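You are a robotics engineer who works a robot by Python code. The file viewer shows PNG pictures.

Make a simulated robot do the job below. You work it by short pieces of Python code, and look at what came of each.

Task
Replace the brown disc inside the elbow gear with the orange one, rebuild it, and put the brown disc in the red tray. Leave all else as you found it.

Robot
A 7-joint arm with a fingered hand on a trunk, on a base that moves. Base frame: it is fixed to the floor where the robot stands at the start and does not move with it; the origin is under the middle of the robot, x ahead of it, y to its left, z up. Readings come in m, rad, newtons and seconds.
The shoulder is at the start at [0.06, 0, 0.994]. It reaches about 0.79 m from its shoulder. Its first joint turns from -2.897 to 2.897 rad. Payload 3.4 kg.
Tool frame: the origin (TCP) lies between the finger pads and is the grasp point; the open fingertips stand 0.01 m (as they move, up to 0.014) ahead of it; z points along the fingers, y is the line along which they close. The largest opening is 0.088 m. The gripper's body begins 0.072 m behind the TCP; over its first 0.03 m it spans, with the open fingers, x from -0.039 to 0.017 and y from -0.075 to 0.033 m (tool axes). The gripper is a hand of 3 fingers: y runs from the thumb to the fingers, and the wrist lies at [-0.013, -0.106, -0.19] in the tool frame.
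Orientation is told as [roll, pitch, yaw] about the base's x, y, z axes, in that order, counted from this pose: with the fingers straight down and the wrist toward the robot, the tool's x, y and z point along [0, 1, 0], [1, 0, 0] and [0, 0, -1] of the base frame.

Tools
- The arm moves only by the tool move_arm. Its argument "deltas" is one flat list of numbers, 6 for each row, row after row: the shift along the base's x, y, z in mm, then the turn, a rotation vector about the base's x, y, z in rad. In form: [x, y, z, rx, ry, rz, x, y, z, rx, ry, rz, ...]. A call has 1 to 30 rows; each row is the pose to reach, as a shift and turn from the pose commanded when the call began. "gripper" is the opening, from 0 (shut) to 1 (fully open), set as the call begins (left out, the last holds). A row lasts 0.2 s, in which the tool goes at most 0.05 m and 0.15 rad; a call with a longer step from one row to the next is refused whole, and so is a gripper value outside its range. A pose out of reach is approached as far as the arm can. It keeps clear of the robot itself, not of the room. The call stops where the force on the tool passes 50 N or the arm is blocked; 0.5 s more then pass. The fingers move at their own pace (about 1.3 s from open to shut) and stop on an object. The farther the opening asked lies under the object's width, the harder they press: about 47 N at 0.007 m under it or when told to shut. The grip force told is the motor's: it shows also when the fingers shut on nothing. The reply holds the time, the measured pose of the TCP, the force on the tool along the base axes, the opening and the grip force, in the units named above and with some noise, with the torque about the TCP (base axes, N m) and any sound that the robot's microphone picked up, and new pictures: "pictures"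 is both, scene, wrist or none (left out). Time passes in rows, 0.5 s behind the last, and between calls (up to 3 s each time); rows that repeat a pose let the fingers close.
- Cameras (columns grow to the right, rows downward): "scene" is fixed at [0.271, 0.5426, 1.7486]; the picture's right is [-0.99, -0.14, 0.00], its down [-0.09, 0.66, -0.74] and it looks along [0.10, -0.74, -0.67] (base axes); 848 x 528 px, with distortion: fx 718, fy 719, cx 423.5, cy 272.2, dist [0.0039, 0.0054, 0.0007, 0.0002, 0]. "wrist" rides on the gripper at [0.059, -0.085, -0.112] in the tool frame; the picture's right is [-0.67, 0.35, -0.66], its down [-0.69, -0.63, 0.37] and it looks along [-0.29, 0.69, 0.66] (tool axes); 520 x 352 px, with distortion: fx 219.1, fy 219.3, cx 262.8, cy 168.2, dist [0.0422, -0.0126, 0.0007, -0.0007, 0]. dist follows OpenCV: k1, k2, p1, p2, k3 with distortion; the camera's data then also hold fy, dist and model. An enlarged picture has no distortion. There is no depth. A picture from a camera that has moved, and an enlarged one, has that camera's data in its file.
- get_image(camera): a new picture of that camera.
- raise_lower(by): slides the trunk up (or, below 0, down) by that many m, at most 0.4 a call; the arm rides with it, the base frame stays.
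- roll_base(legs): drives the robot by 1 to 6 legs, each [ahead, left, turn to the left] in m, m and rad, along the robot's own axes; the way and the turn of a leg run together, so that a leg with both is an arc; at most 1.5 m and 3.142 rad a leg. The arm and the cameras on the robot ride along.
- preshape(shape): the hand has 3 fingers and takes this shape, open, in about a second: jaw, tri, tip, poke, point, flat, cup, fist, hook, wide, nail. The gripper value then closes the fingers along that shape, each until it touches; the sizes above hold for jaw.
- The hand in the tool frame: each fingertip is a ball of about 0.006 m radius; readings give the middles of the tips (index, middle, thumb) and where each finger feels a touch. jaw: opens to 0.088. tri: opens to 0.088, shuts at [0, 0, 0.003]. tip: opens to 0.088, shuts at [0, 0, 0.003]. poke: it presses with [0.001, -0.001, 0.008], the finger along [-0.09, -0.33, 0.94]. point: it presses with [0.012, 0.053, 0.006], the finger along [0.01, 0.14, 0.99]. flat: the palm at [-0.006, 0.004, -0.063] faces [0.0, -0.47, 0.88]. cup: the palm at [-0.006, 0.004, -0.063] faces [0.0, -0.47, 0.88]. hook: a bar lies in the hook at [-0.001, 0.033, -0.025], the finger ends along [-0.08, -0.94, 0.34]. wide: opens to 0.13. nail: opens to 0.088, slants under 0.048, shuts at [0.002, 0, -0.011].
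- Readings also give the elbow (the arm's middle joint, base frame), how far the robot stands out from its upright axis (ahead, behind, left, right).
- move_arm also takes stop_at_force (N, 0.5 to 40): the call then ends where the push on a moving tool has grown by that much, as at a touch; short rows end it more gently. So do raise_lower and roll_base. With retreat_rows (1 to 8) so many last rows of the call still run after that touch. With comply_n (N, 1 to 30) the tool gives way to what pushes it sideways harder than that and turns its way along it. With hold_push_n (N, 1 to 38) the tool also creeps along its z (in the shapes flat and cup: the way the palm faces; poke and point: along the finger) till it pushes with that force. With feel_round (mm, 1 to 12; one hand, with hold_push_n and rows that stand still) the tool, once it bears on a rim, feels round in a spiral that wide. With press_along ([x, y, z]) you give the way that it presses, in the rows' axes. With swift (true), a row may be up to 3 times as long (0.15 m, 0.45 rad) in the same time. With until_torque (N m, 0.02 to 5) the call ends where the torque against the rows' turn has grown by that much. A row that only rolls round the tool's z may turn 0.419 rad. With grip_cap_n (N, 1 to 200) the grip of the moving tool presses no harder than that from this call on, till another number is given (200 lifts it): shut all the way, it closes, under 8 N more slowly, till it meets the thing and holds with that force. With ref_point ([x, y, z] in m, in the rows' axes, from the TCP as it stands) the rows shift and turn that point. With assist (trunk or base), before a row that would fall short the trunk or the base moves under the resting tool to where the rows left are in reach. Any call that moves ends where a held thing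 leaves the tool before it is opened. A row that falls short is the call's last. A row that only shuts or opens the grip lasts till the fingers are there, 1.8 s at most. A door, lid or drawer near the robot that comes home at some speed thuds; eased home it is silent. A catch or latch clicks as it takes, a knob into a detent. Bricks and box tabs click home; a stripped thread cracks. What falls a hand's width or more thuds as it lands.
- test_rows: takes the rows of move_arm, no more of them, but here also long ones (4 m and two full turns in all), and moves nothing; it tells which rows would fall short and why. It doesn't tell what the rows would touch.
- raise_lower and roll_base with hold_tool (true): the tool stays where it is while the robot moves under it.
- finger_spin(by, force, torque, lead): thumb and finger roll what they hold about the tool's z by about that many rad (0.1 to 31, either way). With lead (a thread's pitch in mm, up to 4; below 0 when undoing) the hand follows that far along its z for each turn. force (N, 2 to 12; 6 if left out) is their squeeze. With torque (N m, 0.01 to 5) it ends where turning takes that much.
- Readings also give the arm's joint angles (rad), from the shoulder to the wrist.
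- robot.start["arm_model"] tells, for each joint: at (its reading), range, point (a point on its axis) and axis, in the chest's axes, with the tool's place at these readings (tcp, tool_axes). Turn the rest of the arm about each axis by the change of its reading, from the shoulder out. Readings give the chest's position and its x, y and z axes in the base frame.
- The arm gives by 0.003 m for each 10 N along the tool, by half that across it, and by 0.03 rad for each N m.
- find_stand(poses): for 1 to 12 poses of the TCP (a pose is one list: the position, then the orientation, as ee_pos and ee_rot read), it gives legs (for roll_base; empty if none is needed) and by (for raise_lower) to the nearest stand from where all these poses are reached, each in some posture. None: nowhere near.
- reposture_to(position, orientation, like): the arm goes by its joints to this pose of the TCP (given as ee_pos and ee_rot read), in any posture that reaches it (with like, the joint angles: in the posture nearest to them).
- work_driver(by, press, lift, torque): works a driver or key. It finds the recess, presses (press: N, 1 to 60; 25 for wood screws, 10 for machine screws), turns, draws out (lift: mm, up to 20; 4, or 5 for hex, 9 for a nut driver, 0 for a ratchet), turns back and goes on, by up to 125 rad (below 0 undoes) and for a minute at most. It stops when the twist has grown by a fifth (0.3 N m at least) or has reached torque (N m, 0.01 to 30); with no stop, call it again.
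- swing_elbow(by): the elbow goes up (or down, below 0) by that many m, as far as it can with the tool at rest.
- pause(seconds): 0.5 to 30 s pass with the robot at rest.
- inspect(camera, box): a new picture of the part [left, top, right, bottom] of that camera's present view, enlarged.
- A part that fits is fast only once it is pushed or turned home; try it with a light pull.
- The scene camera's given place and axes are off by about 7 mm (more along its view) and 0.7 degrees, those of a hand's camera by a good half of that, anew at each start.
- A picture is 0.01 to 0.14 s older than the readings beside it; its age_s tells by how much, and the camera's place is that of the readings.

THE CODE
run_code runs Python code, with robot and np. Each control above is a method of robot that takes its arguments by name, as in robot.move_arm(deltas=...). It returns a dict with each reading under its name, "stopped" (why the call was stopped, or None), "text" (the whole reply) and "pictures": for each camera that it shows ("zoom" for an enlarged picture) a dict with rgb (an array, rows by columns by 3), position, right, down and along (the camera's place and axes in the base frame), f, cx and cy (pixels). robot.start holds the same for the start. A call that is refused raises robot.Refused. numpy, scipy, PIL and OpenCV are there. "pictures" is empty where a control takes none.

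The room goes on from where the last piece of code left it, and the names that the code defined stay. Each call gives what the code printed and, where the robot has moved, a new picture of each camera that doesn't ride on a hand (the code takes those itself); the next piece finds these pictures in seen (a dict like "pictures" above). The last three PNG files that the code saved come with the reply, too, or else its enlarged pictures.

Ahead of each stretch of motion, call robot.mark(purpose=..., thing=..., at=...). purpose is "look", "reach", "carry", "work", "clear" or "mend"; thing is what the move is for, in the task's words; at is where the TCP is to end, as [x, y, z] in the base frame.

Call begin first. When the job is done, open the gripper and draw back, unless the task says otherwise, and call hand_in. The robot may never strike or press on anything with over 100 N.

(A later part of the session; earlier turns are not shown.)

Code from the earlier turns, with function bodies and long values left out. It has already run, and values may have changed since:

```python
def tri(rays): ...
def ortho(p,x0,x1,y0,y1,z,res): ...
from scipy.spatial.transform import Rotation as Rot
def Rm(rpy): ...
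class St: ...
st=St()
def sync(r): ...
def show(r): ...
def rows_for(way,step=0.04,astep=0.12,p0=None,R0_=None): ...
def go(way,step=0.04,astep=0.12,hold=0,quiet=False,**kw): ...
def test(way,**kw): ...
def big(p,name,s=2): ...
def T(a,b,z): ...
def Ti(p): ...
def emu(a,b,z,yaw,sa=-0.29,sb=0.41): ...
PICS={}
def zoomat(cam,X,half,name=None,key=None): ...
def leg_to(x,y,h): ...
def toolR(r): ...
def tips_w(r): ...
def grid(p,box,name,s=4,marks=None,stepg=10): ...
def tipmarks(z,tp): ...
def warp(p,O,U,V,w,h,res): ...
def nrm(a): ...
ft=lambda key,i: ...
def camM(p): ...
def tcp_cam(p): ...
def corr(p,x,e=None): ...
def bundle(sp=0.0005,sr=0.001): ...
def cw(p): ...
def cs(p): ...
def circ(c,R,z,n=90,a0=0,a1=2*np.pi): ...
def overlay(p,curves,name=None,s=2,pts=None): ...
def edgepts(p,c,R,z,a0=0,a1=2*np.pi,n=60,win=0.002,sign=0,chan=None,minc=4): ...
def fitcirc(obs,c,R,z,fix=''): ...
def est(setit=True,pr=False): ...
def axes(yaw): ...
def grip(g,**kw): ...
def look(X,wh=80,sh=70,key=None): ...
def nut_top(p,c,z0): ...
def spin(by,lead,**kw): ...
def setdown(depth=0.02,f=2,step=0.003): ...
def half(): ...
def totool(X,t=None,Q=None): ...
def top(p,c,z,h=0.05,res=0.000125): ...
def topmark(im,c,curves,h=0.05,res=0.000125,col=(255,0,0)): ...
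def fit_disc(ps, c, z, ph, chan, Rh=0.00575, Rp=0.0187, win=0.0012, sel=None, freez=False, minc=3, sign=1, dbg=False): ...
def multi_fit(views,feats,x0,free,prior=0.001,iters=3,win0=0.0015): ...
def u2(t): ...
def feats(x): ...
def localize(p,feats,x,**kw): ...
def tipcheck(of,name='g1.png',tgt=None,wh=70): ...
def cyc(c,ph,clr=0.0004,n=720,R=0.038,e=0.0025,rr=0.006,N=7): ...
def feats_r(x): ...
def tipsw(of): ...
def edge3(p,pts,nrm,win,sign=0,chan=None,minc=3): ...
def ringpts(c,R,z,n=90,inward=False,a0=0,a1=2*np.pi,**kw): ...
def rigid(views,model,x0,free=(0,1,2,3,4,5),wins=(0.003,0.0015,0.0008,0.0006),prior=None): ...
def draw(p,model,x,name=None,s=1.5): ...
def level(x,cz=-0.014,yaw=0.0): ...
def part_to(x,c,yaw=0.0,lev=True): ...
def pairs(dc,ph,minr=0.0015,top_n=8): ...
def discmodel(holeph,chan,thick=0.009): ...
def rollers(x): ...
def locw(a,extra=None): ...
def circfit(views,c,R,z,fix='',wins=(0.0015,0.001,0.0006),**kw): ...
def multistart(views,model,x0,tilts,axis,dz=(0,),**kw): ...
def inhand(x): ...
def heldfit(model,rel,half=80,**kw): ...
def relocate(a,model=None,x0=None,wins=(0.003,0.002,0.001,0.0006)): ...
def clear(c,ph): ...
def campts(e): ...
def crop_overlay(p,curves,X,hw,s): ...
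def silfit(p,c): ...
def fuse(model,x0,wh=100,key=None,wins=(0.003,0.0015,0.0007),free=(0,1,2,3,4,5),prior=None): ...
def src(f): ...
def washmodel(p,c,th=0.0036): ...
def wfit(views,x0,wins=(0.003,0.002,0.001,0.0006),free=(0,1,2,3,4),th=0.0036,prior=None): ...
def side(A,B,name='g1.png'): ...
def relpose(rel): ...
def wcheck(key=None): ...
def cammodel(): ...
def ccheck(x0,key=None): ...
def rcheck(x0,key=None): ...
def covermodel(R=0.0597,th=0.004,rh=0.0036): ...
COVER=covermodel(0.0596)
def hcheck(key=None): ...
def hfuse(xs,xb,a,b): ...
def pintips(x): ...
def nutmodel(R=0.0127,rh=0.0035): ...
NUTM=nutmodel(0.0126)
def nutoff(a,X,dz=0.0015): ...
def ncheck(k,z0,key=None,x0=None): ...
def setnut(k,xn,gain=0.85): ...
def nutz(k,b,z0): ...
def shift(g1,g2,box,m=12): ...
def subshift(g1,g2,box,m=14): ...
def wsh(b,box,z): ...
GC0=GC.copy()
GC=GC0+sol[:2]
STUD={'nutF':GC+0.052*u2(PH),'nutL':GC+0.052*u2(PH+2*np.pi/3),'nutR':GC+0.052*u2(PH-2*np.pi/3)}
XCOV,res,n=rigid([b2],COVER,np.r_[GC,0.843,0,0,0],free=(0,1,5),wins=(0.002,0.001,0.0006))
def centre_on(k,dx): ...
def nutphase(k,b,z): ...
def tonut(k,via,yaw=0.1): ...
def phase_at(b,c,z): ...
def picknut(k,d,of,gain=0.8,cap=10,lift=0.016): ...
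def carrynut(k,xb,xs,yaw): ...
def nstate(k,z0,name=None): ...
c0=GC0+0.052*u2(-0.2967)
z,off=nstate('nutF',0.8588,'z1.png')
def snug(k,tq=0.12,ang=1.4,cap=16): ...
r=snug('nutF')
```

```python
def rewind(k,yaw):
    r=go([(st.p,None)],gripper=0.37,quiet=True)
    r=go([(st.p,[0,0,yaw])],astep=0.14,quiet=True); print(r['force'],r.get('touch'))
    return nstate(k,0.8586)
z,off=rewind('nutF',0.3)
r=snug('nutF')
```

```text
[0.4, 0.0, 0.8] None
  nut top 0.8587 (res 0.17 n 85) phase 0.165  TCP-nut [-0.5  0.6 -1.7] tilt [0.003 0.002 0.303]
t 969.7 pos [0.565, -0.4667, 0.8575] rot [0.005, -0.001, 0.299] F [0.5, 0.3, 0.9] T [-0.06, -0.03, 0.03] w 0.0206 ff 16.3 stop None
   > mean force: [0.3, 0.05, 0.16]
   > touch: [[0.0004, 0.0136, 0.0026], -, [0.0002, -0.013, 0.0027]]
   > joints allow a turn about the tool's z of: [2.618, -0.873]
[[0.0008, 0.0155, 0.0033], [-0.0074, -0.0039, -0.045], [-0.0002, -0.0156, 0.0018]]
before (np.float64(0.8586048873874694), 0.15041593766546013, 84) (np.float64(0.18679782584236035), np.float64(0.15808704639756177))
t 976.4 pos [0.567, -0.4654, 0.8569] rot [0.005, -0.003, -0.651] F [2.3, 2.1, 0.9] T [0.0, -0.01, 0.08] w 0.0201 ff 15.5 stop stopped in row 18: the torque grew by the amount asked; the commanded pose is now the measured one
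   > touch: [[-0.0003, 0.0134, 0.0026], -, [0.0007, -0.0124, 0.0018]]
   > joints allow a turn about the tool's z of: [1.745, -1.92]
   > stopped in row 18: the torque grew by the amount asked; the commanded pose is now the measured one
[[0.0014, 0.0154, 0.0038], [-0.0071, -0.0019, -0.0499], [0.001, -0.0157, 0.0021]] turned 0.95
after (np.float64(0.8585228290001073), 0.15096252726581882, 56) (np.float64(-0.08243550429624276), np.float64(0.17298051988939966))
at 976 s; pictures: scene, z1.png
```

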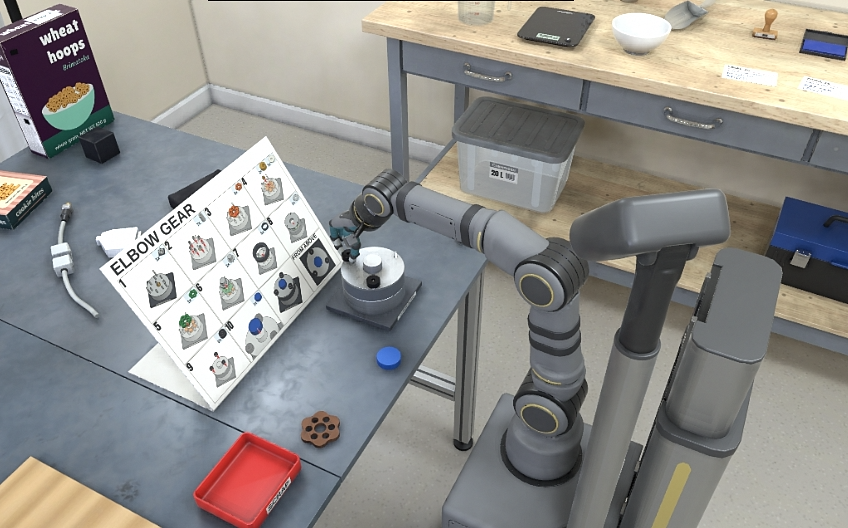

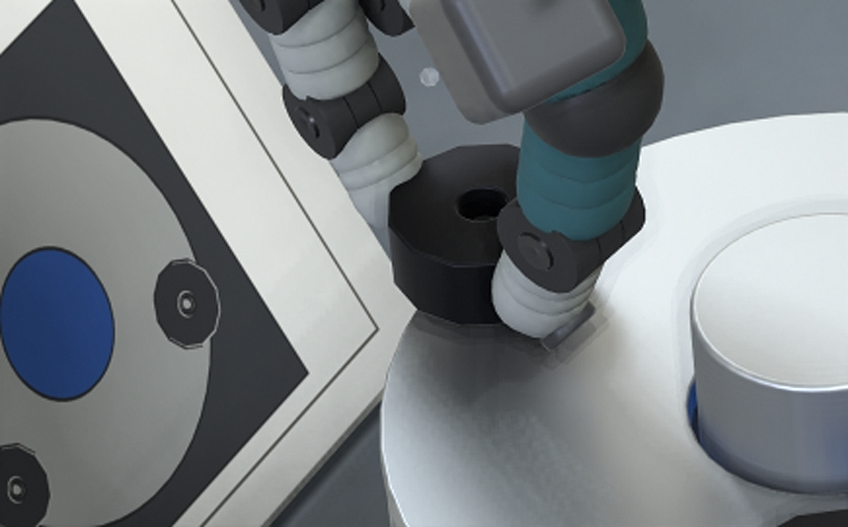

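```python
y0=st.r['ee_rot'][2]
r=go([(st.p,Rot.from_rotvec([0,0,-0.15])*st.R)],astep=0.05,until_torque=0.08,stop_at_force=5); print('turned',y0-r['ee_rot'][2])
b=cs(zoomat('scene',[*STUD['nutF'],0.855],30)); print('after',nutz('nutF',b,0.859),nutphase('nutF',b,0.8588))
robot.mark(purpose='clear',thing='thumb nut',at=[*STUD['nutF'],0.885])
sync(r); p0=st.p.copy()
r=go([(p0,None)],gripper=0.38,quiet=True); print(r['force'],r.get('touch'))
r=go([(p0+[0,0,0.014],None,0.014),(p0+[-0.005,-0.005,0.03],[0,0,-0.7],0.018)],quiet=True)
d,of=tonut('nutR',[([0.42,-0.60,0.88],[0,0,-0.1],0.04)],yaw=0.05)
b=cs(zoomat('scene',[*STUD['nutF'],0.855],30,'z1.png')); print('nutF',nutz('nutF',b,0.859),nutphase('nutF',b,0.8588))
```

```text
t 977.6 pos [0.5672, -0.4655, 0.8571] rot [0.009, -0.003, -0.805] F [4.3, 1.8, -0.1] T [0.0, -0.02, 0.15] w 0.0199 ff 16.4 stop None
   > touch: [[0.0, 0.013, 0.0027], -, [0.0001, -0.0123, 0.0029]]
   > joints allow a turn about the tool's z of: [1.571, -2.094]
turned 0.15400000000000003
after (np.float64(0.8583728144292063), 0.13177810414494173, 34) (np.float64(-0.05900024664367334), np.float64(0.044644133669352055))
[0.6, -0.6, 1.3] None
t 983.4 pos [0.3579, -0.6467, 0.7947] rot [0.0, -0.001, 0.045] F [-0.2, -0.7, -0.6] T [-0.01, 0.01, 0.02] w 0.0357 ff 0.0 stop None
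   > joints allow a turn about the tool's z of: [3.316, -0.873]
  est [ 0.3574 -0.6454  0.7957] [ 0.002  -0.0018  0.0462] cmd-est [ 2.4073 -2.012  -0.7333] read-est [ 0.476  -1.3239 -1.0333]
of [ 1.2027 -0.9962 -1.5   ]
tips-nut [-2.6631  0.3008 15.3832]
nutF (np.float64(0.8586648554321763), 0.15394747340402581, 80) (np.float64(-0.13761755197359357), np.float64(0.17467560570593255))
at 983 s; pictures: scene, look.png, g1.png, z1.png
```

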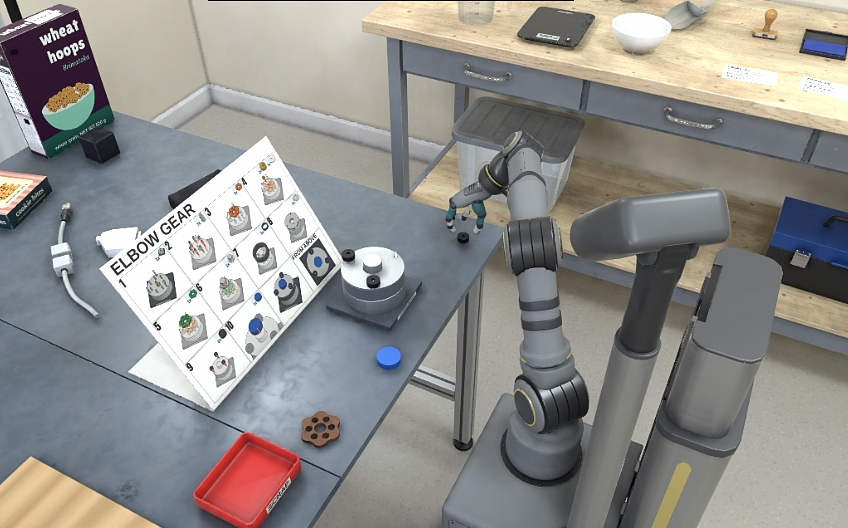

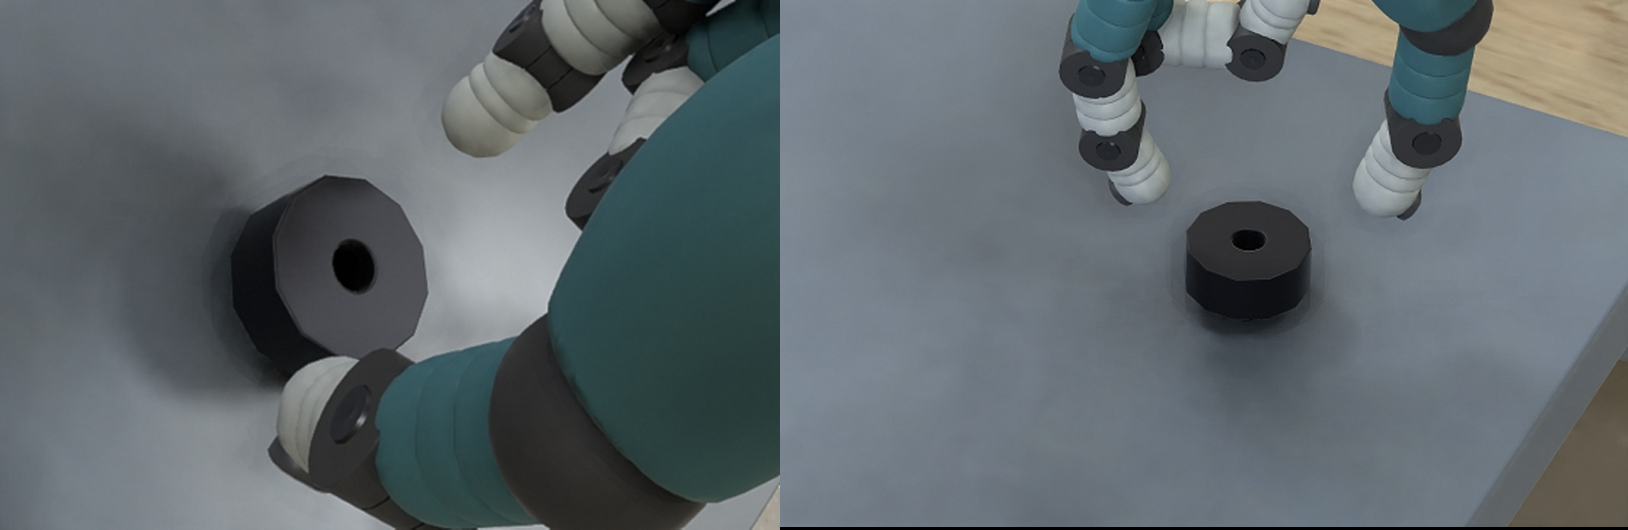

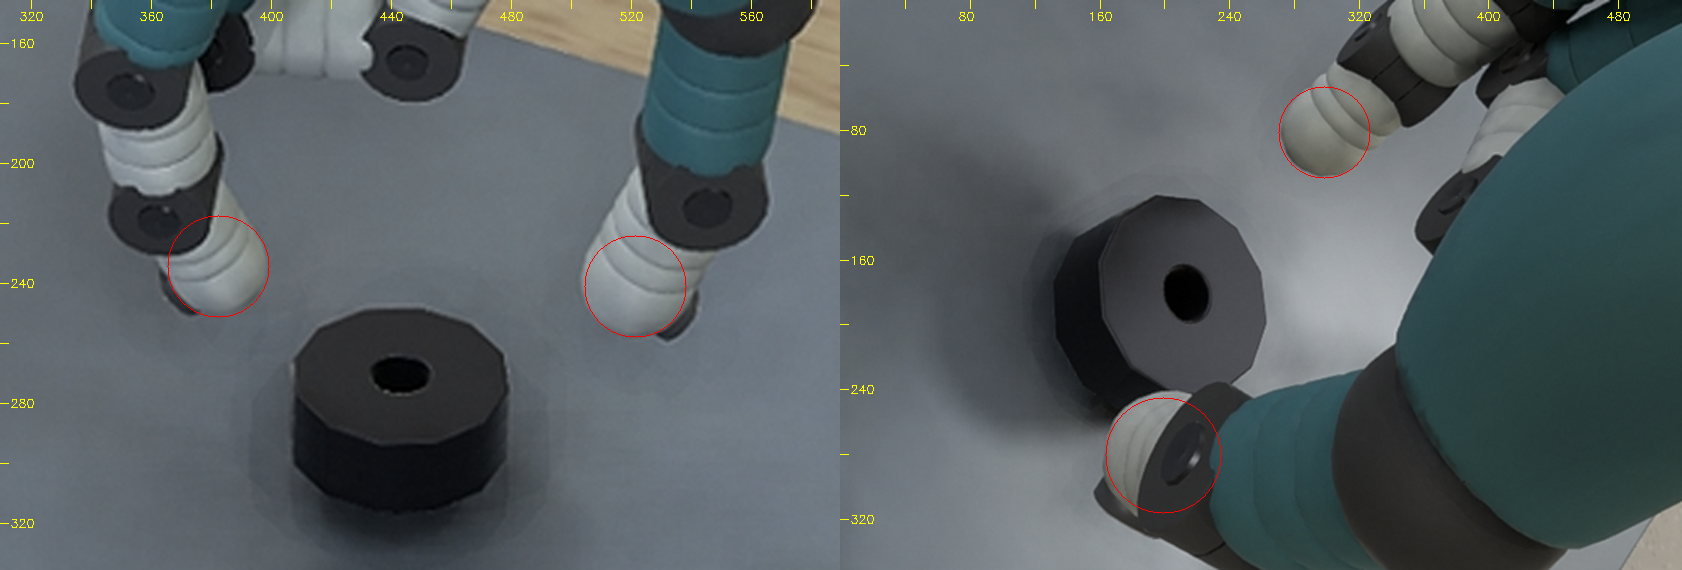

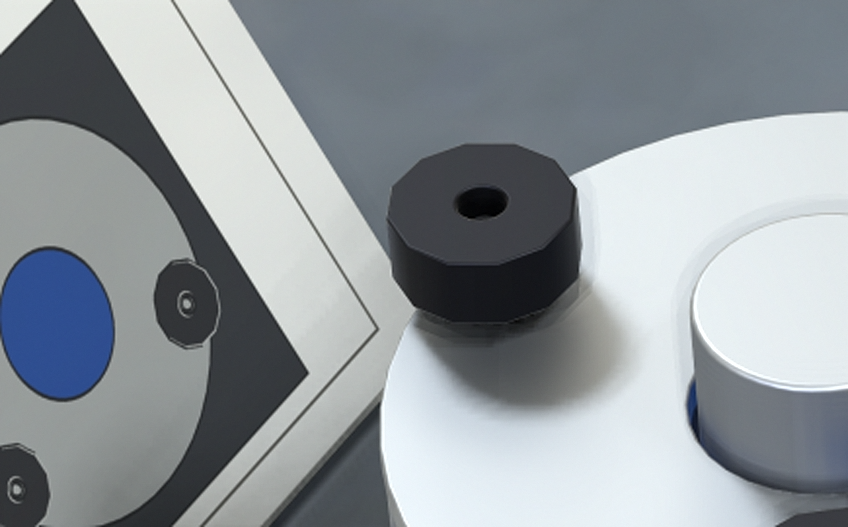

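```python
d[:2]=[-0.0025,0.0001]
xb_,xs=picknut('nutR',d,of)
```

```text
tips-nut [-0.4383 -0.9475 -5.0225] None
t 985.8 pos [0.3603, -0.6467, 0.7737] rot [-0.002, -0.001, 0.045] F [-0.1, 0.5, -0.1] T [0.03, -0.02, -0.05] w 0.0222 ff 10.1 stop None
   > mean force: [-0.03, 0.18, 0.2]
   > touch: [[0.0017, 0.0131, 0.0031], -, [0.001, -0.012, 0.0015]]
   > joints allow a turn about the tool's z of: [3.491, -0.873]
[[0.0013, 0.0164, 0.0023], [-0.0063, -0.0031, -0.0447], [0.0003, -0.0161, 0.0026]]
t 986.7 pos [0.3599, -0.6479, 0.7907] rot [-0.002, -0.001, 0.045] F [-0.4, -0.1, -0.3] T [-0.04, -0.01, 0.01] w 0.0222 ff 10.3 stop None
   > touch: [[0.0008, 0.0119, 0.0028], -, [0.0012, -0.0119, 0.0021]]
   > joints allow a turn about the tool's z of: [3.316, -0.873]
  est [ 0.3601 -0.646   0.7916] [-0.0006 -0.0011  0.0449] cmd-est [ 1.7428 -1.4781 -1.2136] read-est [-0.1884 -1.91   -0.9304]
[[0.0013, 0.0164, 0.0023], [-0.0079, -0.0021, -0.0486], [0.0003, -0.0161, 0.0026]]
scene [ 0.3609 -0.6475  0.792   0.0096  0.0065  0.    ] 0.11263099162972523 91
wrist [ 0.3591 -0.6456  0.7958  0.0146  0.019   0.    ] 0.09922950312794658 74 in hand [ 0.397  -0.9286 -4.1869]
at 987 s; pictures: scene, look.png, g1.png
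```

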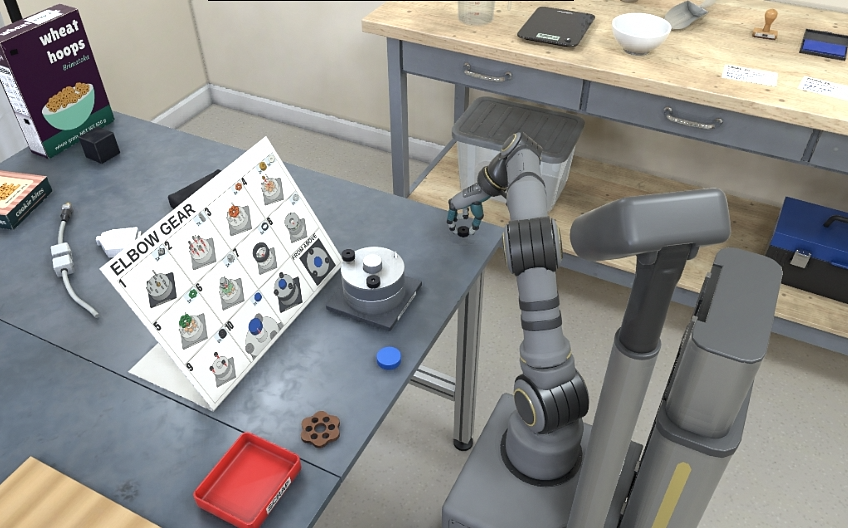

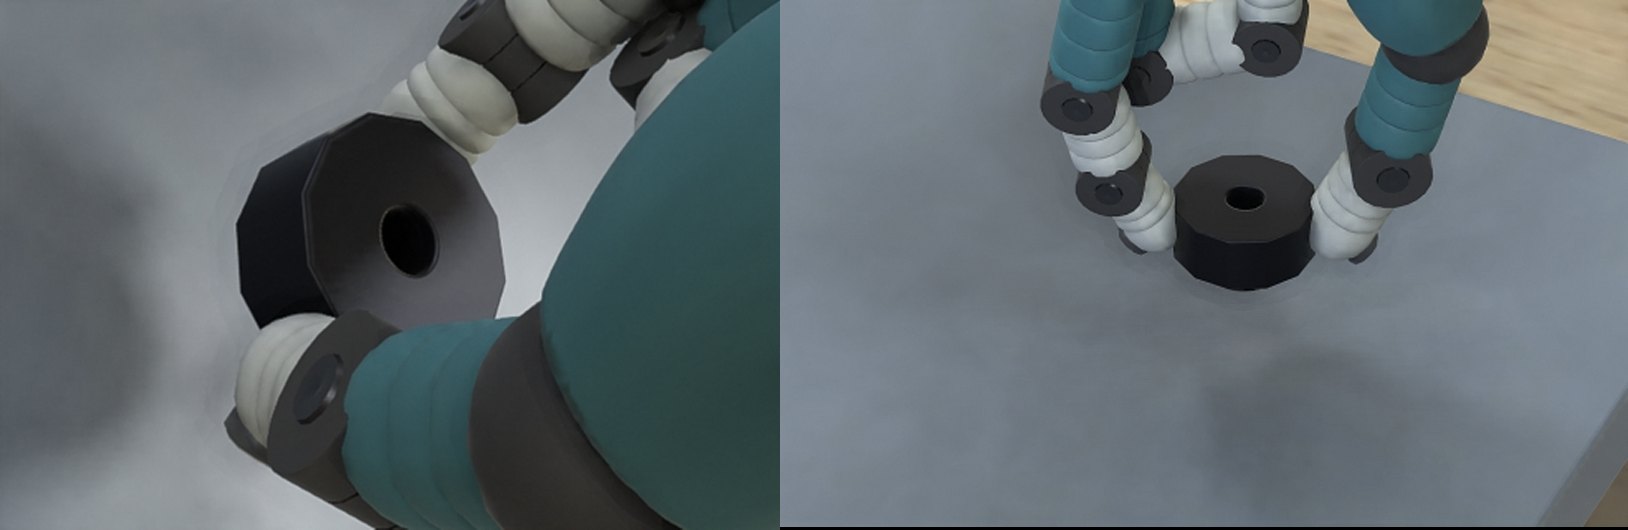

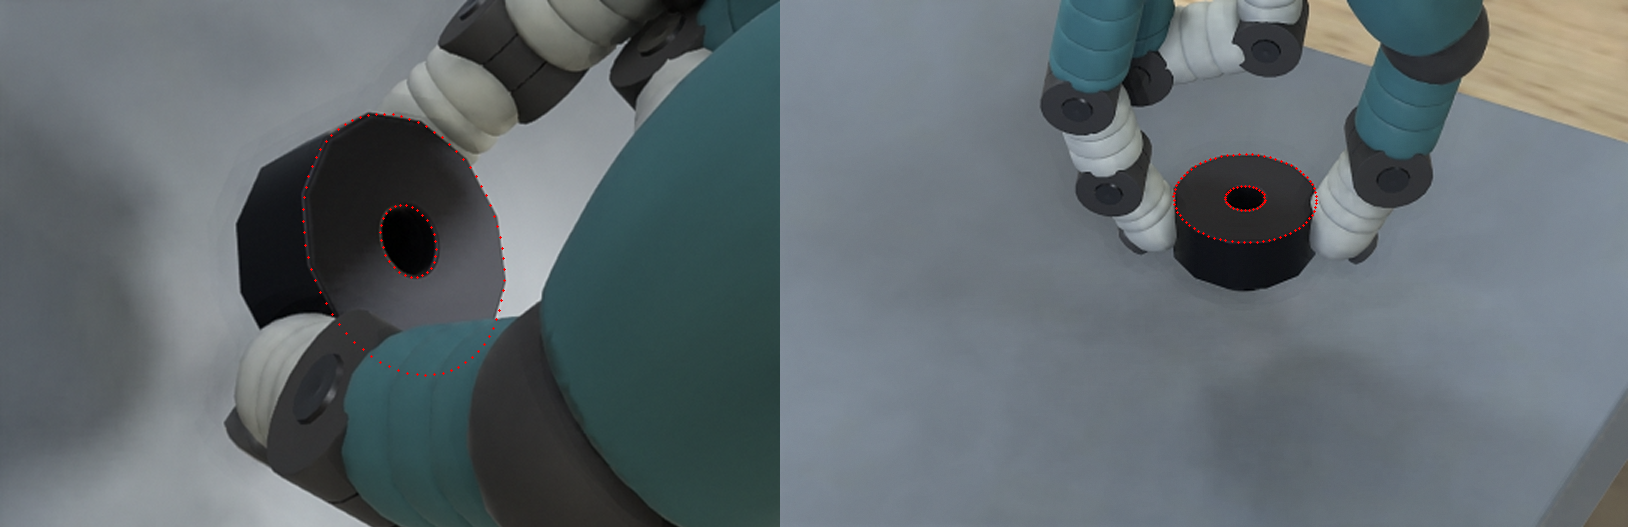

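```python
xn=carrynut('nutR',xb_,xs,-0.05)
```

```text
[ 0.4772 -0.4854  0.8714] [-0.0088 -0.0076 -0.05  ]
t 989.8 pos [0.4758, -0.4867, 0.8725] rot [-0.007, -0.005, -0.053] F [0.1, 0.5, -0.5] T [0.01, -0.02, 0.02] w 0.0222 ff 10.1 stop None
   > touch: [[0.0011, 0.0123, 0.0026], -, [0.001, -0.0115, 0.0022]]
   > joints allow a turn about the tool's z of: [2.618, -1.222]
  wrist off [ 1.3196  2.1986 -1.0287] 0.050467386549520044 63
  scene [ 0.4761 -0.4868  0.873   0.      0.      0.    ] 0.10841706930586614 89
  fused [ 0.4752 -0.4841  0.8751  0.0013  0.0127  0.    ] 0.17929158079488336 156 top-stud [-2.0475  0.6183] bottom-stud [-2.2509  0.6386]
at 990 s; pictures: scene, look.png, g1.png
```

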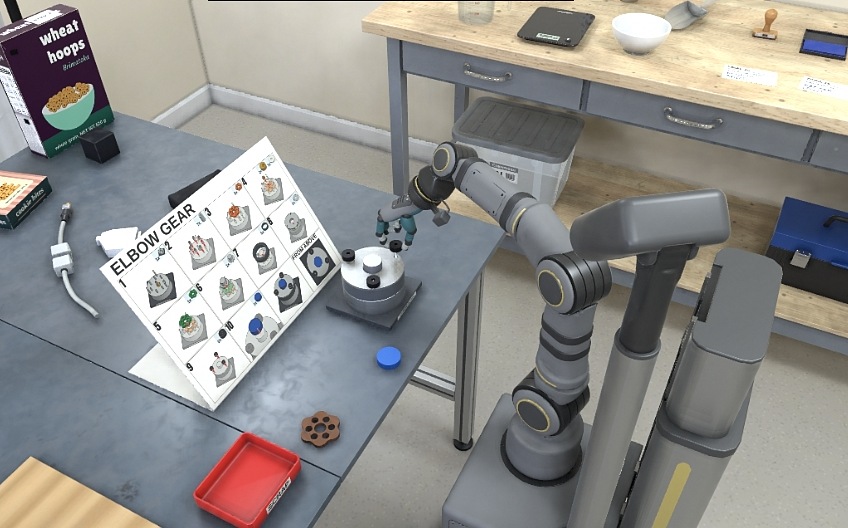

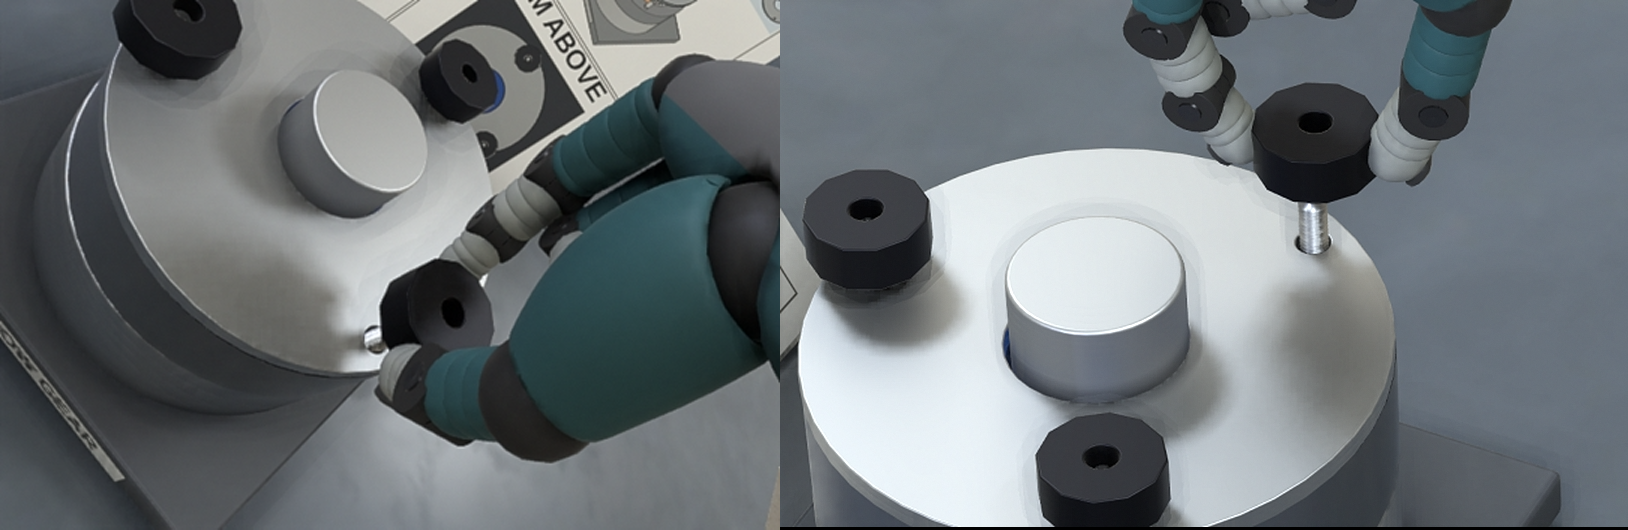

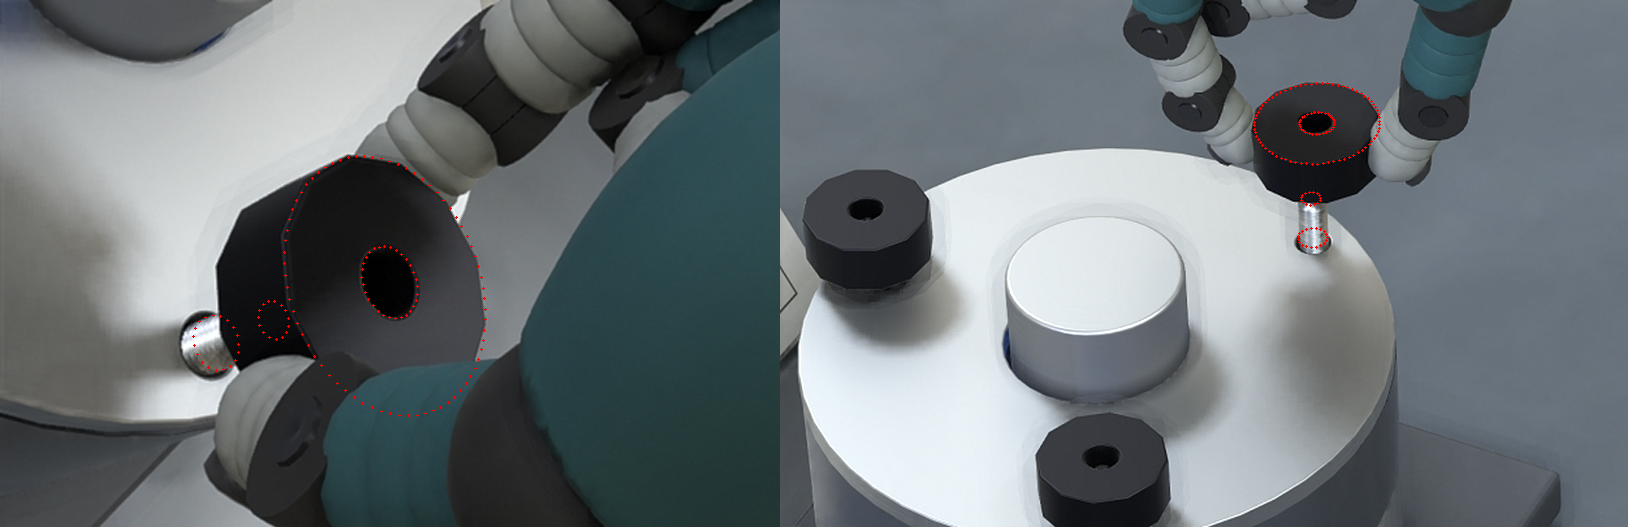

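```python
xn[:2]=STUD['nutR']+[-0.0018,0.0002]; xn[2]=0.8748
xn=setnut('nutR',xn,gain=0.85)
```

```text
t 992.2 pos [0.4782, -0.4853, 0.861] rot [-0.015, -0.016, -0.054] F [-1.5, -1.4, -3.6] T [-0.02, 0.0, 0.04] w 0.0228 ff 10.2 stop stopped in row 10: the force on the tool changed by as much as was asked; the commanded pose now lies on the row's line, as far along as the tool got
   > touch: [[0.001, 0.0117, 0.0021], -, [0.0011, -0.0128, 0.0023]]
   > joints allow a turn about the tool's z of: [2.618, -1.396]
   > stopped in row 10: the force on the tool changed by as much as was asked; the commanded pose now lies on the row's line, as far along as the tool got
  est [ 0.4775 -0.4846  0.8614] [-0.0127 -0.0154 -0.0498] cmd-est [ 0.7181 -0.735  -0.3796] read-est [ 0.7181 -0.735  -0.3796]
[[0.0013, 0.0164, 0.0023], [-0.0079, -0.0021, -0.0486], [0.0005, -0.0171, 0.0024]]
  wrist off [-2.4303  0.4694  3.5869] 0.10447812500664205 53
  scene [ 0.4769 -0.4846  0.8629  0.      0.      0.    ] 0.12461536006849738 88
  fused [ 0.4769 -0.4844  0.863   0.0017 -0.0091  0.    ] 0.1271534666644758 100 top-stud [-0.3989  0.3223] bottom-stud [-0.2532  0.3498]
at 992 s; pictures: scene, look.png, g1.png
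```

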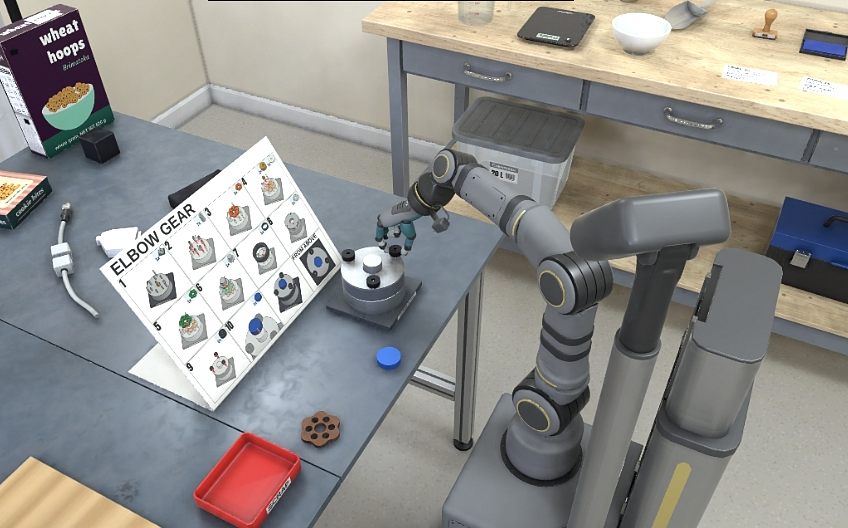

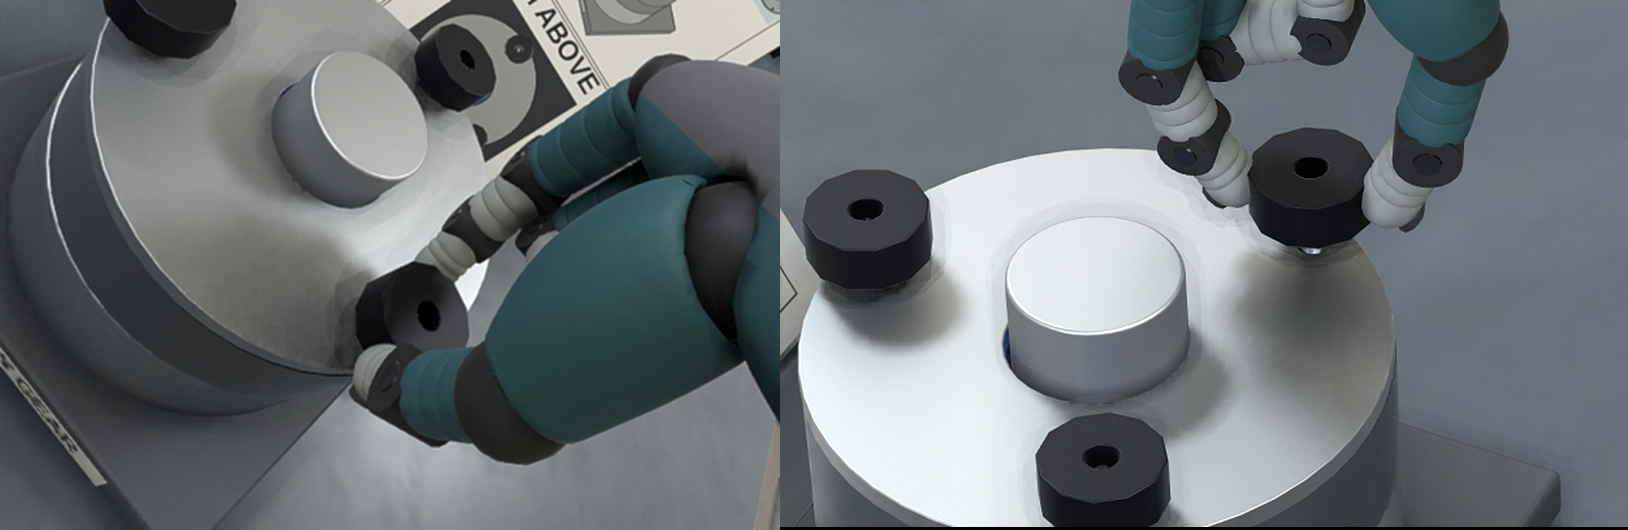

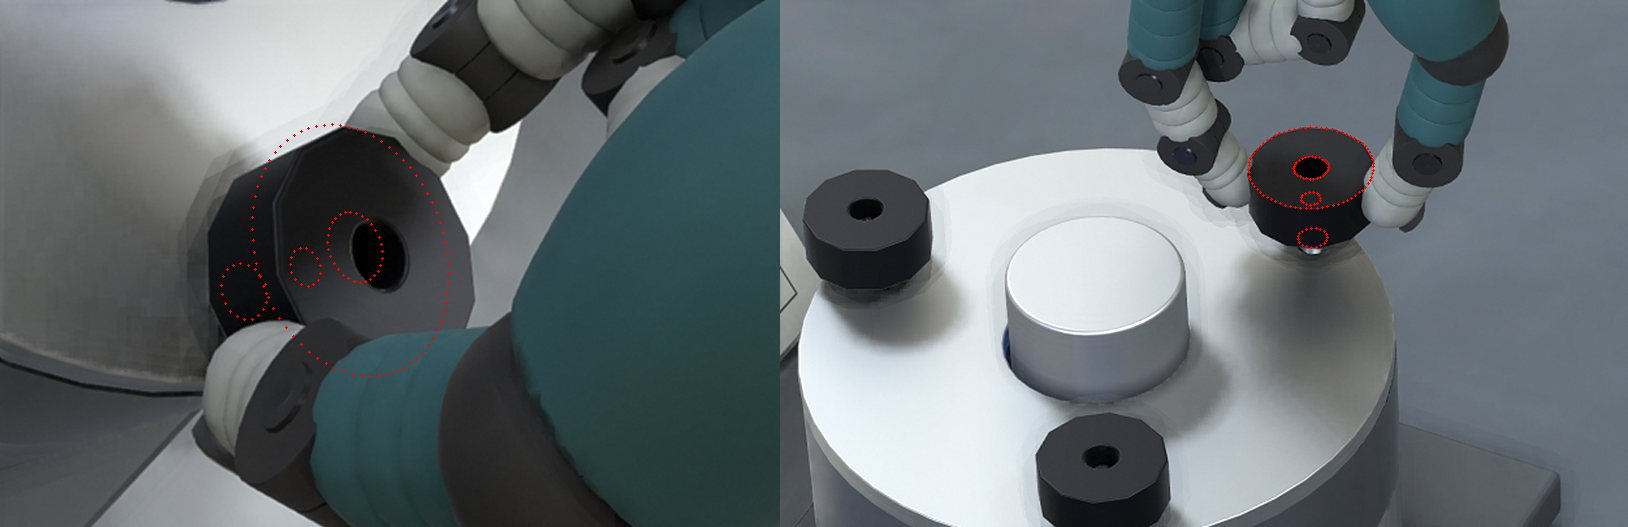

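```python
c0=GC0+0.052*u2(-0.2967-2*np.pi/3); print('as found',rigid([PICS['nutL_at'][1]],NUTM,np.r_[c0,0.859,0,0,0],free=(2,),wins=(0.002,0.001,0.0007)),rigid([PICS['nutL_4'][1]],NUTM,np.r_[c0,0.859,0,0,0],free=(2,),wins=(0.002,0.001,0.0007)))
def nstate(k,z0,name=None):
    b=cs(zoomat('scene',[*STUD[k],0.857],30,name)); z=nutz(k,b,z0); X=np.r_[STUD[k],z[0],0,0,0]
    a=cw(zoomat('wrist',X[:3],60)); of=nutoff(a,X,0.001)
    t,Q=est(False); off=t+of-X[:3]
    print('  nut top %.4f (res %.2f n %d) phase %.3f  TCP-nut'%(z[0],z[1],z[2],nutphase(k,b,z[0])[0]),np.round(off*1000,1),'tilt',np.round(Q.as_euler('xyz'),3))
    return z[0],off
z,off=nstate('nutR',0.863)
r=go([(st.p+[-0.0003,-0.0002,-0.0005],[0,0,-0.05])],quiet=True)
for i in range(2):
    r=spin(6.2,1.0,force=6); sync(r)
    z,off=nstate('nutR',z-0.0013,'z1.png')
    if r['stopped'] or z<0.8598 or np.linalg.norm(off[:2])>0.0025 or off[2]<-0.0045: break
```

```text
as found (array([ 0.4764, -0.4831,  0.8587,  0.    ,  0.    ,  0.    ]), 0.12372249976044802, 16) (array([ 0.4764, -0.4831,  0.8587,  0.    ,  0.    ,  0.    ]), 0.10410063022650573, 88)
  nut top 0.8626 (res 0.16 n 86) phase -0.256  TCP-nut [ 0.2  0.7 -2.2] tilt [-0.013 -0.015 -0.05 ]
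t 1013.3 pos [0.4771, -0.4849, 0.8589] rot [0.001, -0.006, -0.05] F [-0.4, 1.2, 0.9] T [-0.03, 0.01, 0.02] w 0.0287 ff 0.0 stop None
   > fingers rolled: 6.144
   > strokes: 10
[[0.0082, 0.0185, 0.0035], [-0.0063, -0.0033, -0.0428], [-0.006, -0.0194, 0.0023]] wall 70.28770804405212
  est [ 0.4783 -0.4843  0.86  ] [ 0.0004 -0.0057 -0.0518] cmd-est [-0.3703 -1.1895  0.5367] read-est [-1.1703 -0.5895 -1.0633]
  nut top 0.8614 (res 0.17 n 87) phase -0.205  TCP-nut [ 1.7  0.7 -2.5] tilt [ 0.    -0.006 -0.052]
t 1036.1 pos [0.477, -0.4851, 0.8587] rot [0.001, -0.006, -0.05] F [0.6, 0.3, 0.3] T [-0.01, 0.0, 0.01] w 0.0249 ff 0.0 stop None
   > mean force: [-0.62, -0.13, -0.06]
   > fingers rolled: 6.213
   > strokes: 10
[[0.0068, 0.0186, 0.003], [-0.0071, -0.0017, -0.0431], [-0.0079, -0.0201, 0.0028]] wall 74.1507797241211
  est [ 0.4782 -0.4846  0.8598] [ 0.0003 -0.0058 -0.052 ] cmd-est [-1.0704 -0.2626 -0.8786] read-est [-1.1704 -0.4626 -1.0786]
  nut top 0.8601 (res 0.15 n 88) phase 0.013  TCP-nut [ 1.5  0.5 -1.4] tilt [ 0.    -0.006 -0.052]
at 1036 s; pictures: scene, z1.png
```

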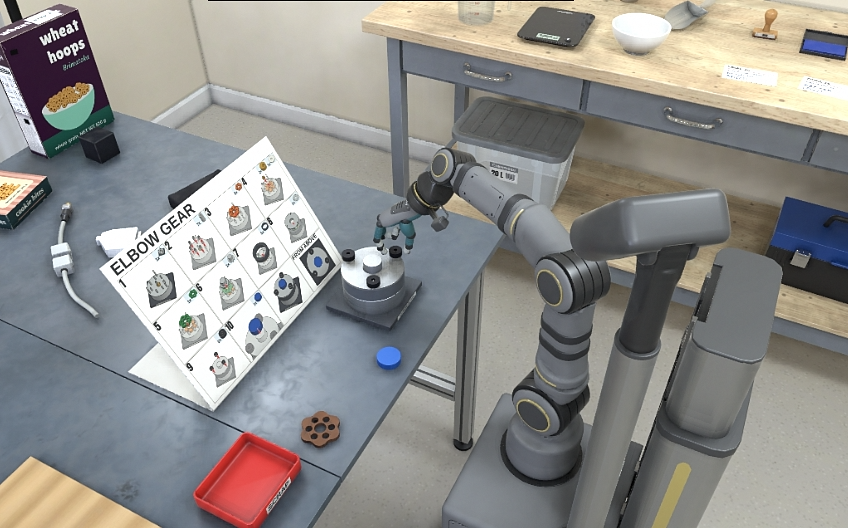

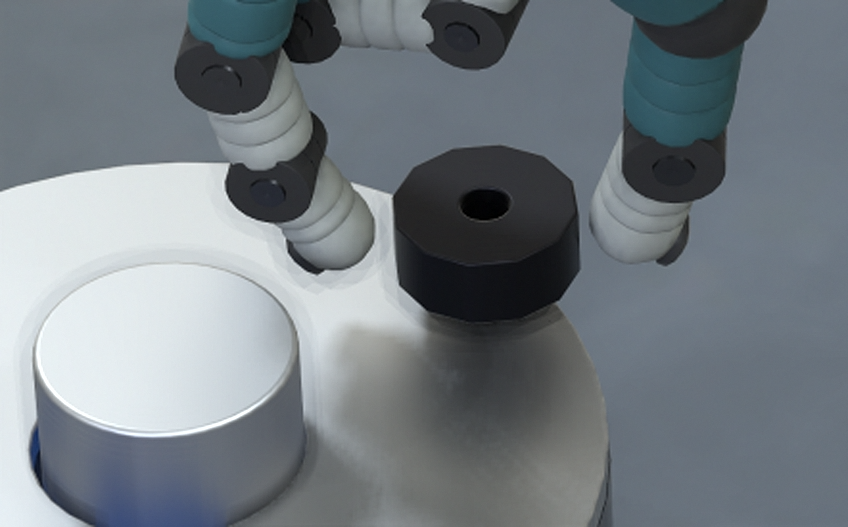

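```python
z,off=nstate('nutR',0.860,'z1.png')
a,b=look(np.r_[STUD['nutR'],0.857],70,60)
print(st.p, st.R.as_euler('xyz'))
```

```text
nut top 0.8601 (res 0.16 n 89) phase 0.010  TCP-nut [ 1.5  0.5 -1.4] tilt [ 0.    -0.006 -0.052]
[ 0.477  -0.4851  0.8587] [ 0.001 -0.006 -0.05 ]
at 1036 s; pictures: z1.png, look.png
```

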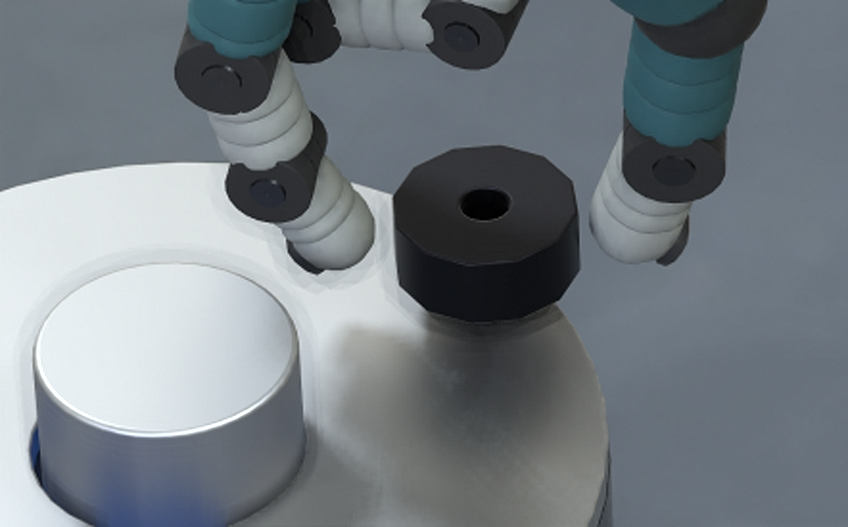

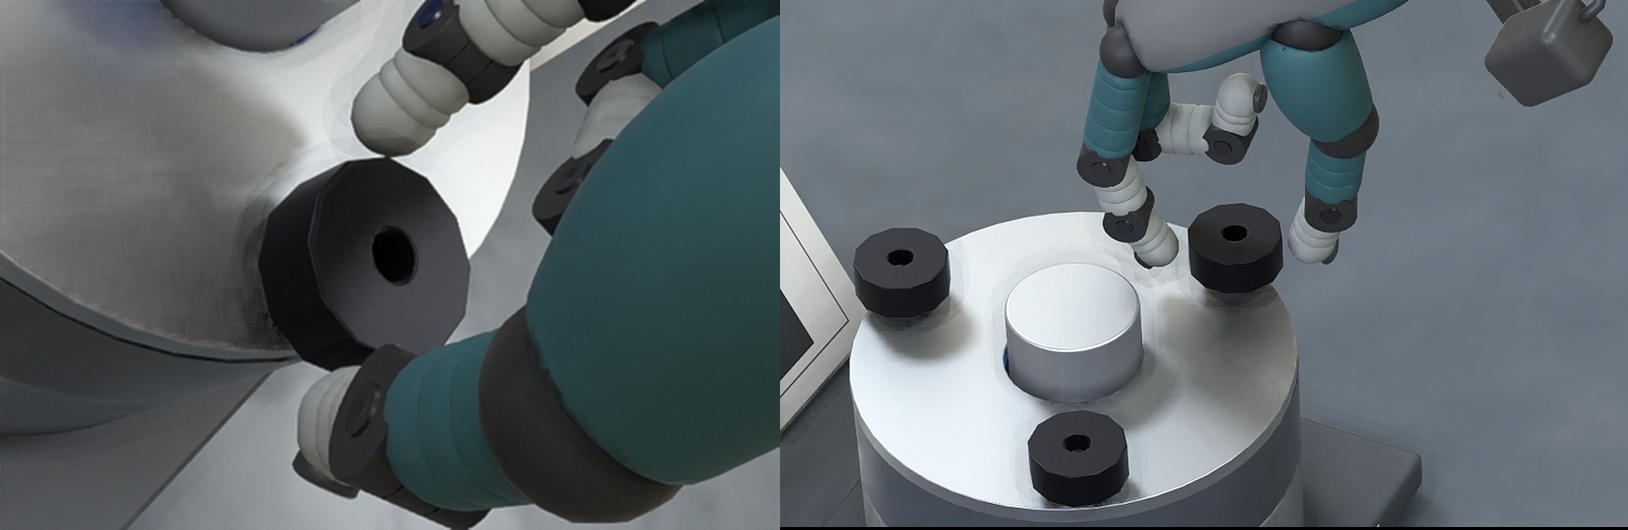

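```python
robot.mark(purpose='work',thing='thumb nut',at=[*STUD['nutR'],0.8575])
r=go([(st.p+[-0.001,-0.0003,0],None)],quiet=True)
r=spin(6.8,1.0,force=6); sync(r)
z,off=nstate('nutR',0.8587,'z1.png')
```

```text
t 1061.5 pos [0.4771, -0.4841, 0.8589] rot [0.001, -0.006, -0.05] F [-0.1, -0.5, 0.4] T [0.03, 0.03, 0.02] w 0.0247 ff 0.0 stop None
   > mean force: [-0.29, 0.7, 0.17]
   > fingers rolled: 6.807
   > strokes: 11
[[0.008, 0.0195, 0.0023], [-0.0063, -0.0022, -0.0432], [-0.0079, -0.0186, 0.0033]] wall 83.63697981834412
  est [ 0.4763 -0.4843  0.858 ] [-0.0001 -0.0057 -0.0521] cmd-est [-0.3466 -1.1052  0.7064] read-est [0.7534 0.1948 0.9064]
  nut top 0.8587 (res 0.18 n 86) phase -0.090  TCP-nut [ 0.5  0.9 -1.7] tilt [-0.    -0.006 -0.052]
at 1062 s; pictures: scene, z1.png
```

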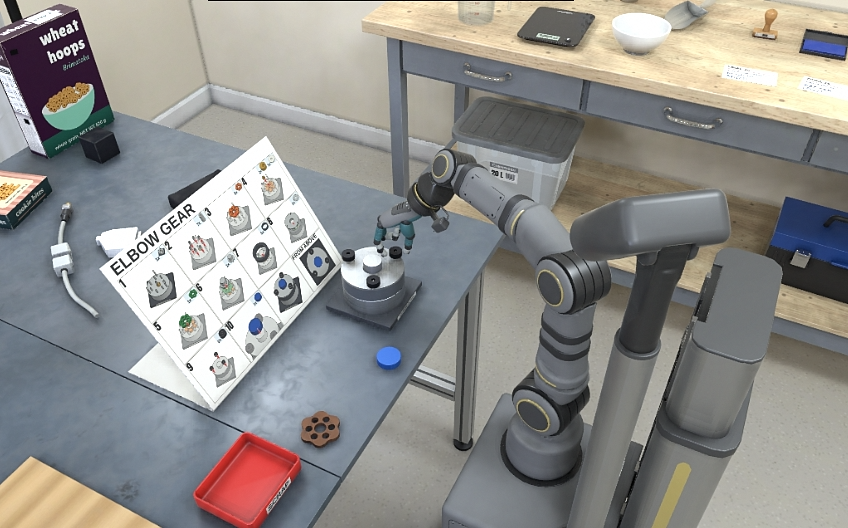

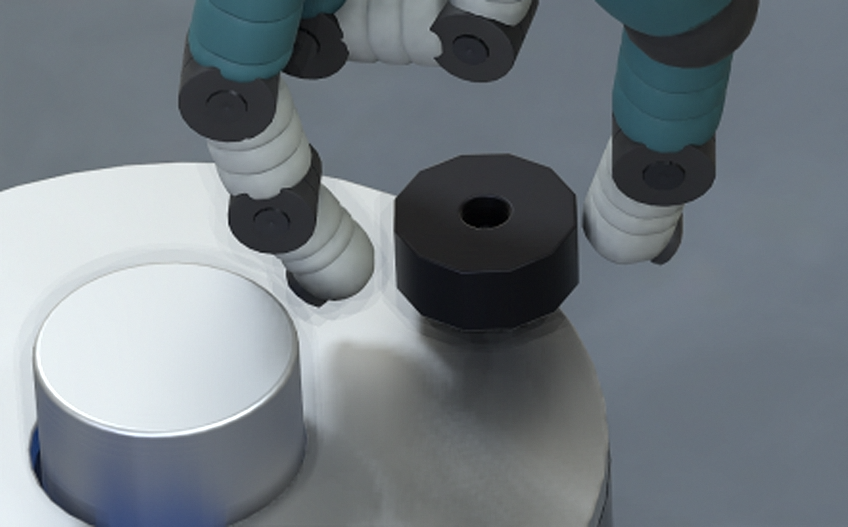

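```python
r=snug('nutR'); print(r['text'])
```

```text
t 1063.3 pos [0.4771, -0.4839, 0.8587] rot [0.001, -0.006, -0.05] F [-0.7, 1.4, -0.3] T [0.0, -0.02, -0.02] w 0.0225 ff 9.9 stop None
   > mean force: [-0.08, 0.3, 0.16]
   > touch: [[-0.0001, 0.0132, 0.0038], -, [-0.0014, -0.0129, 0.0021]]
   > joints allow a turn about the tool's z of: [2.618, -1.396]
[[-0.0001, 0.0164, 0.0029], [-0.0068, -0.002, -0.0464], [0.0001, -0.0161, 0.0015]]
before (np.float64(0.8587200129973271), 0.17803828373119668, 84) (np.float64(-0.09602644304442877), np.float64(0.1497407097800478))
t 1068.7 pos [0.4779, -0.486, 0.8571] rot [0.011, -0.006, -1.449] F [3.2, 0.0, -0.8] T [0.04, 0.0, 0.02] w 0.0201 ff 16.2 stop None
   > touch: [[0.0006, 0.0131, 0.0024], -, [0.0023, -0.012, 0.0025]]
   > joints allow a turn about the tool's z of: [1.222, -2.793]
[[0.0022, 0.016, 0.0033], [-0.0074, -0.0017, -0.0493], [0.0031, -0.015, 0.0029]] turned 1.399
after (np.float64(0.8585813551803447), 0.16259290619058397, 38) (np.float64(0.08927255241046649), np.float64(0.24564421988975918))
time: 1068.7
ee_pos: [0.4779, -0.486, 0.8571]
ee_rot: [0.011, -0.006, -1.449]
force: [3.2, 0.0, -0.8]
torque: [0.04, 0.0, 0.02]
grip_width: 0.0201
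finger_force: 16.2
shape: tip
fingertips: [[0.0022, 0.016, 0.0033], [-0.0074, -0.0017, -0.0493], [0.0031, -0.015, 0.0029]]
touch: [[0.0006, 0.0131, 0.0024], -, [0.0023, -0.012, 0.0025]]
joint angles: [0.51, -0.152, 0.333, 1.792, -0.515, 1.129, 1.089]
elbow: [0.1757, -0.2301, 1.038]
joints allow a turn about the tool's z of: [1.222, -2.793]
trunk travel left (down, up): [-0.248, 0.342]
robot x, y, heading: [0.1184, -0.2228, -0.335]
stands out: [0.457, 0.27, 0.28, 0.263]
chest position: [0.1174, -0.221, 0.7754]
chest axes: [[0.945, -0.327, 0.0], [0.327, 0.945, -0.0005], [0.0002, 0.0005, 1.0]]
at 1069 s; pictures: scene, z1.png
```

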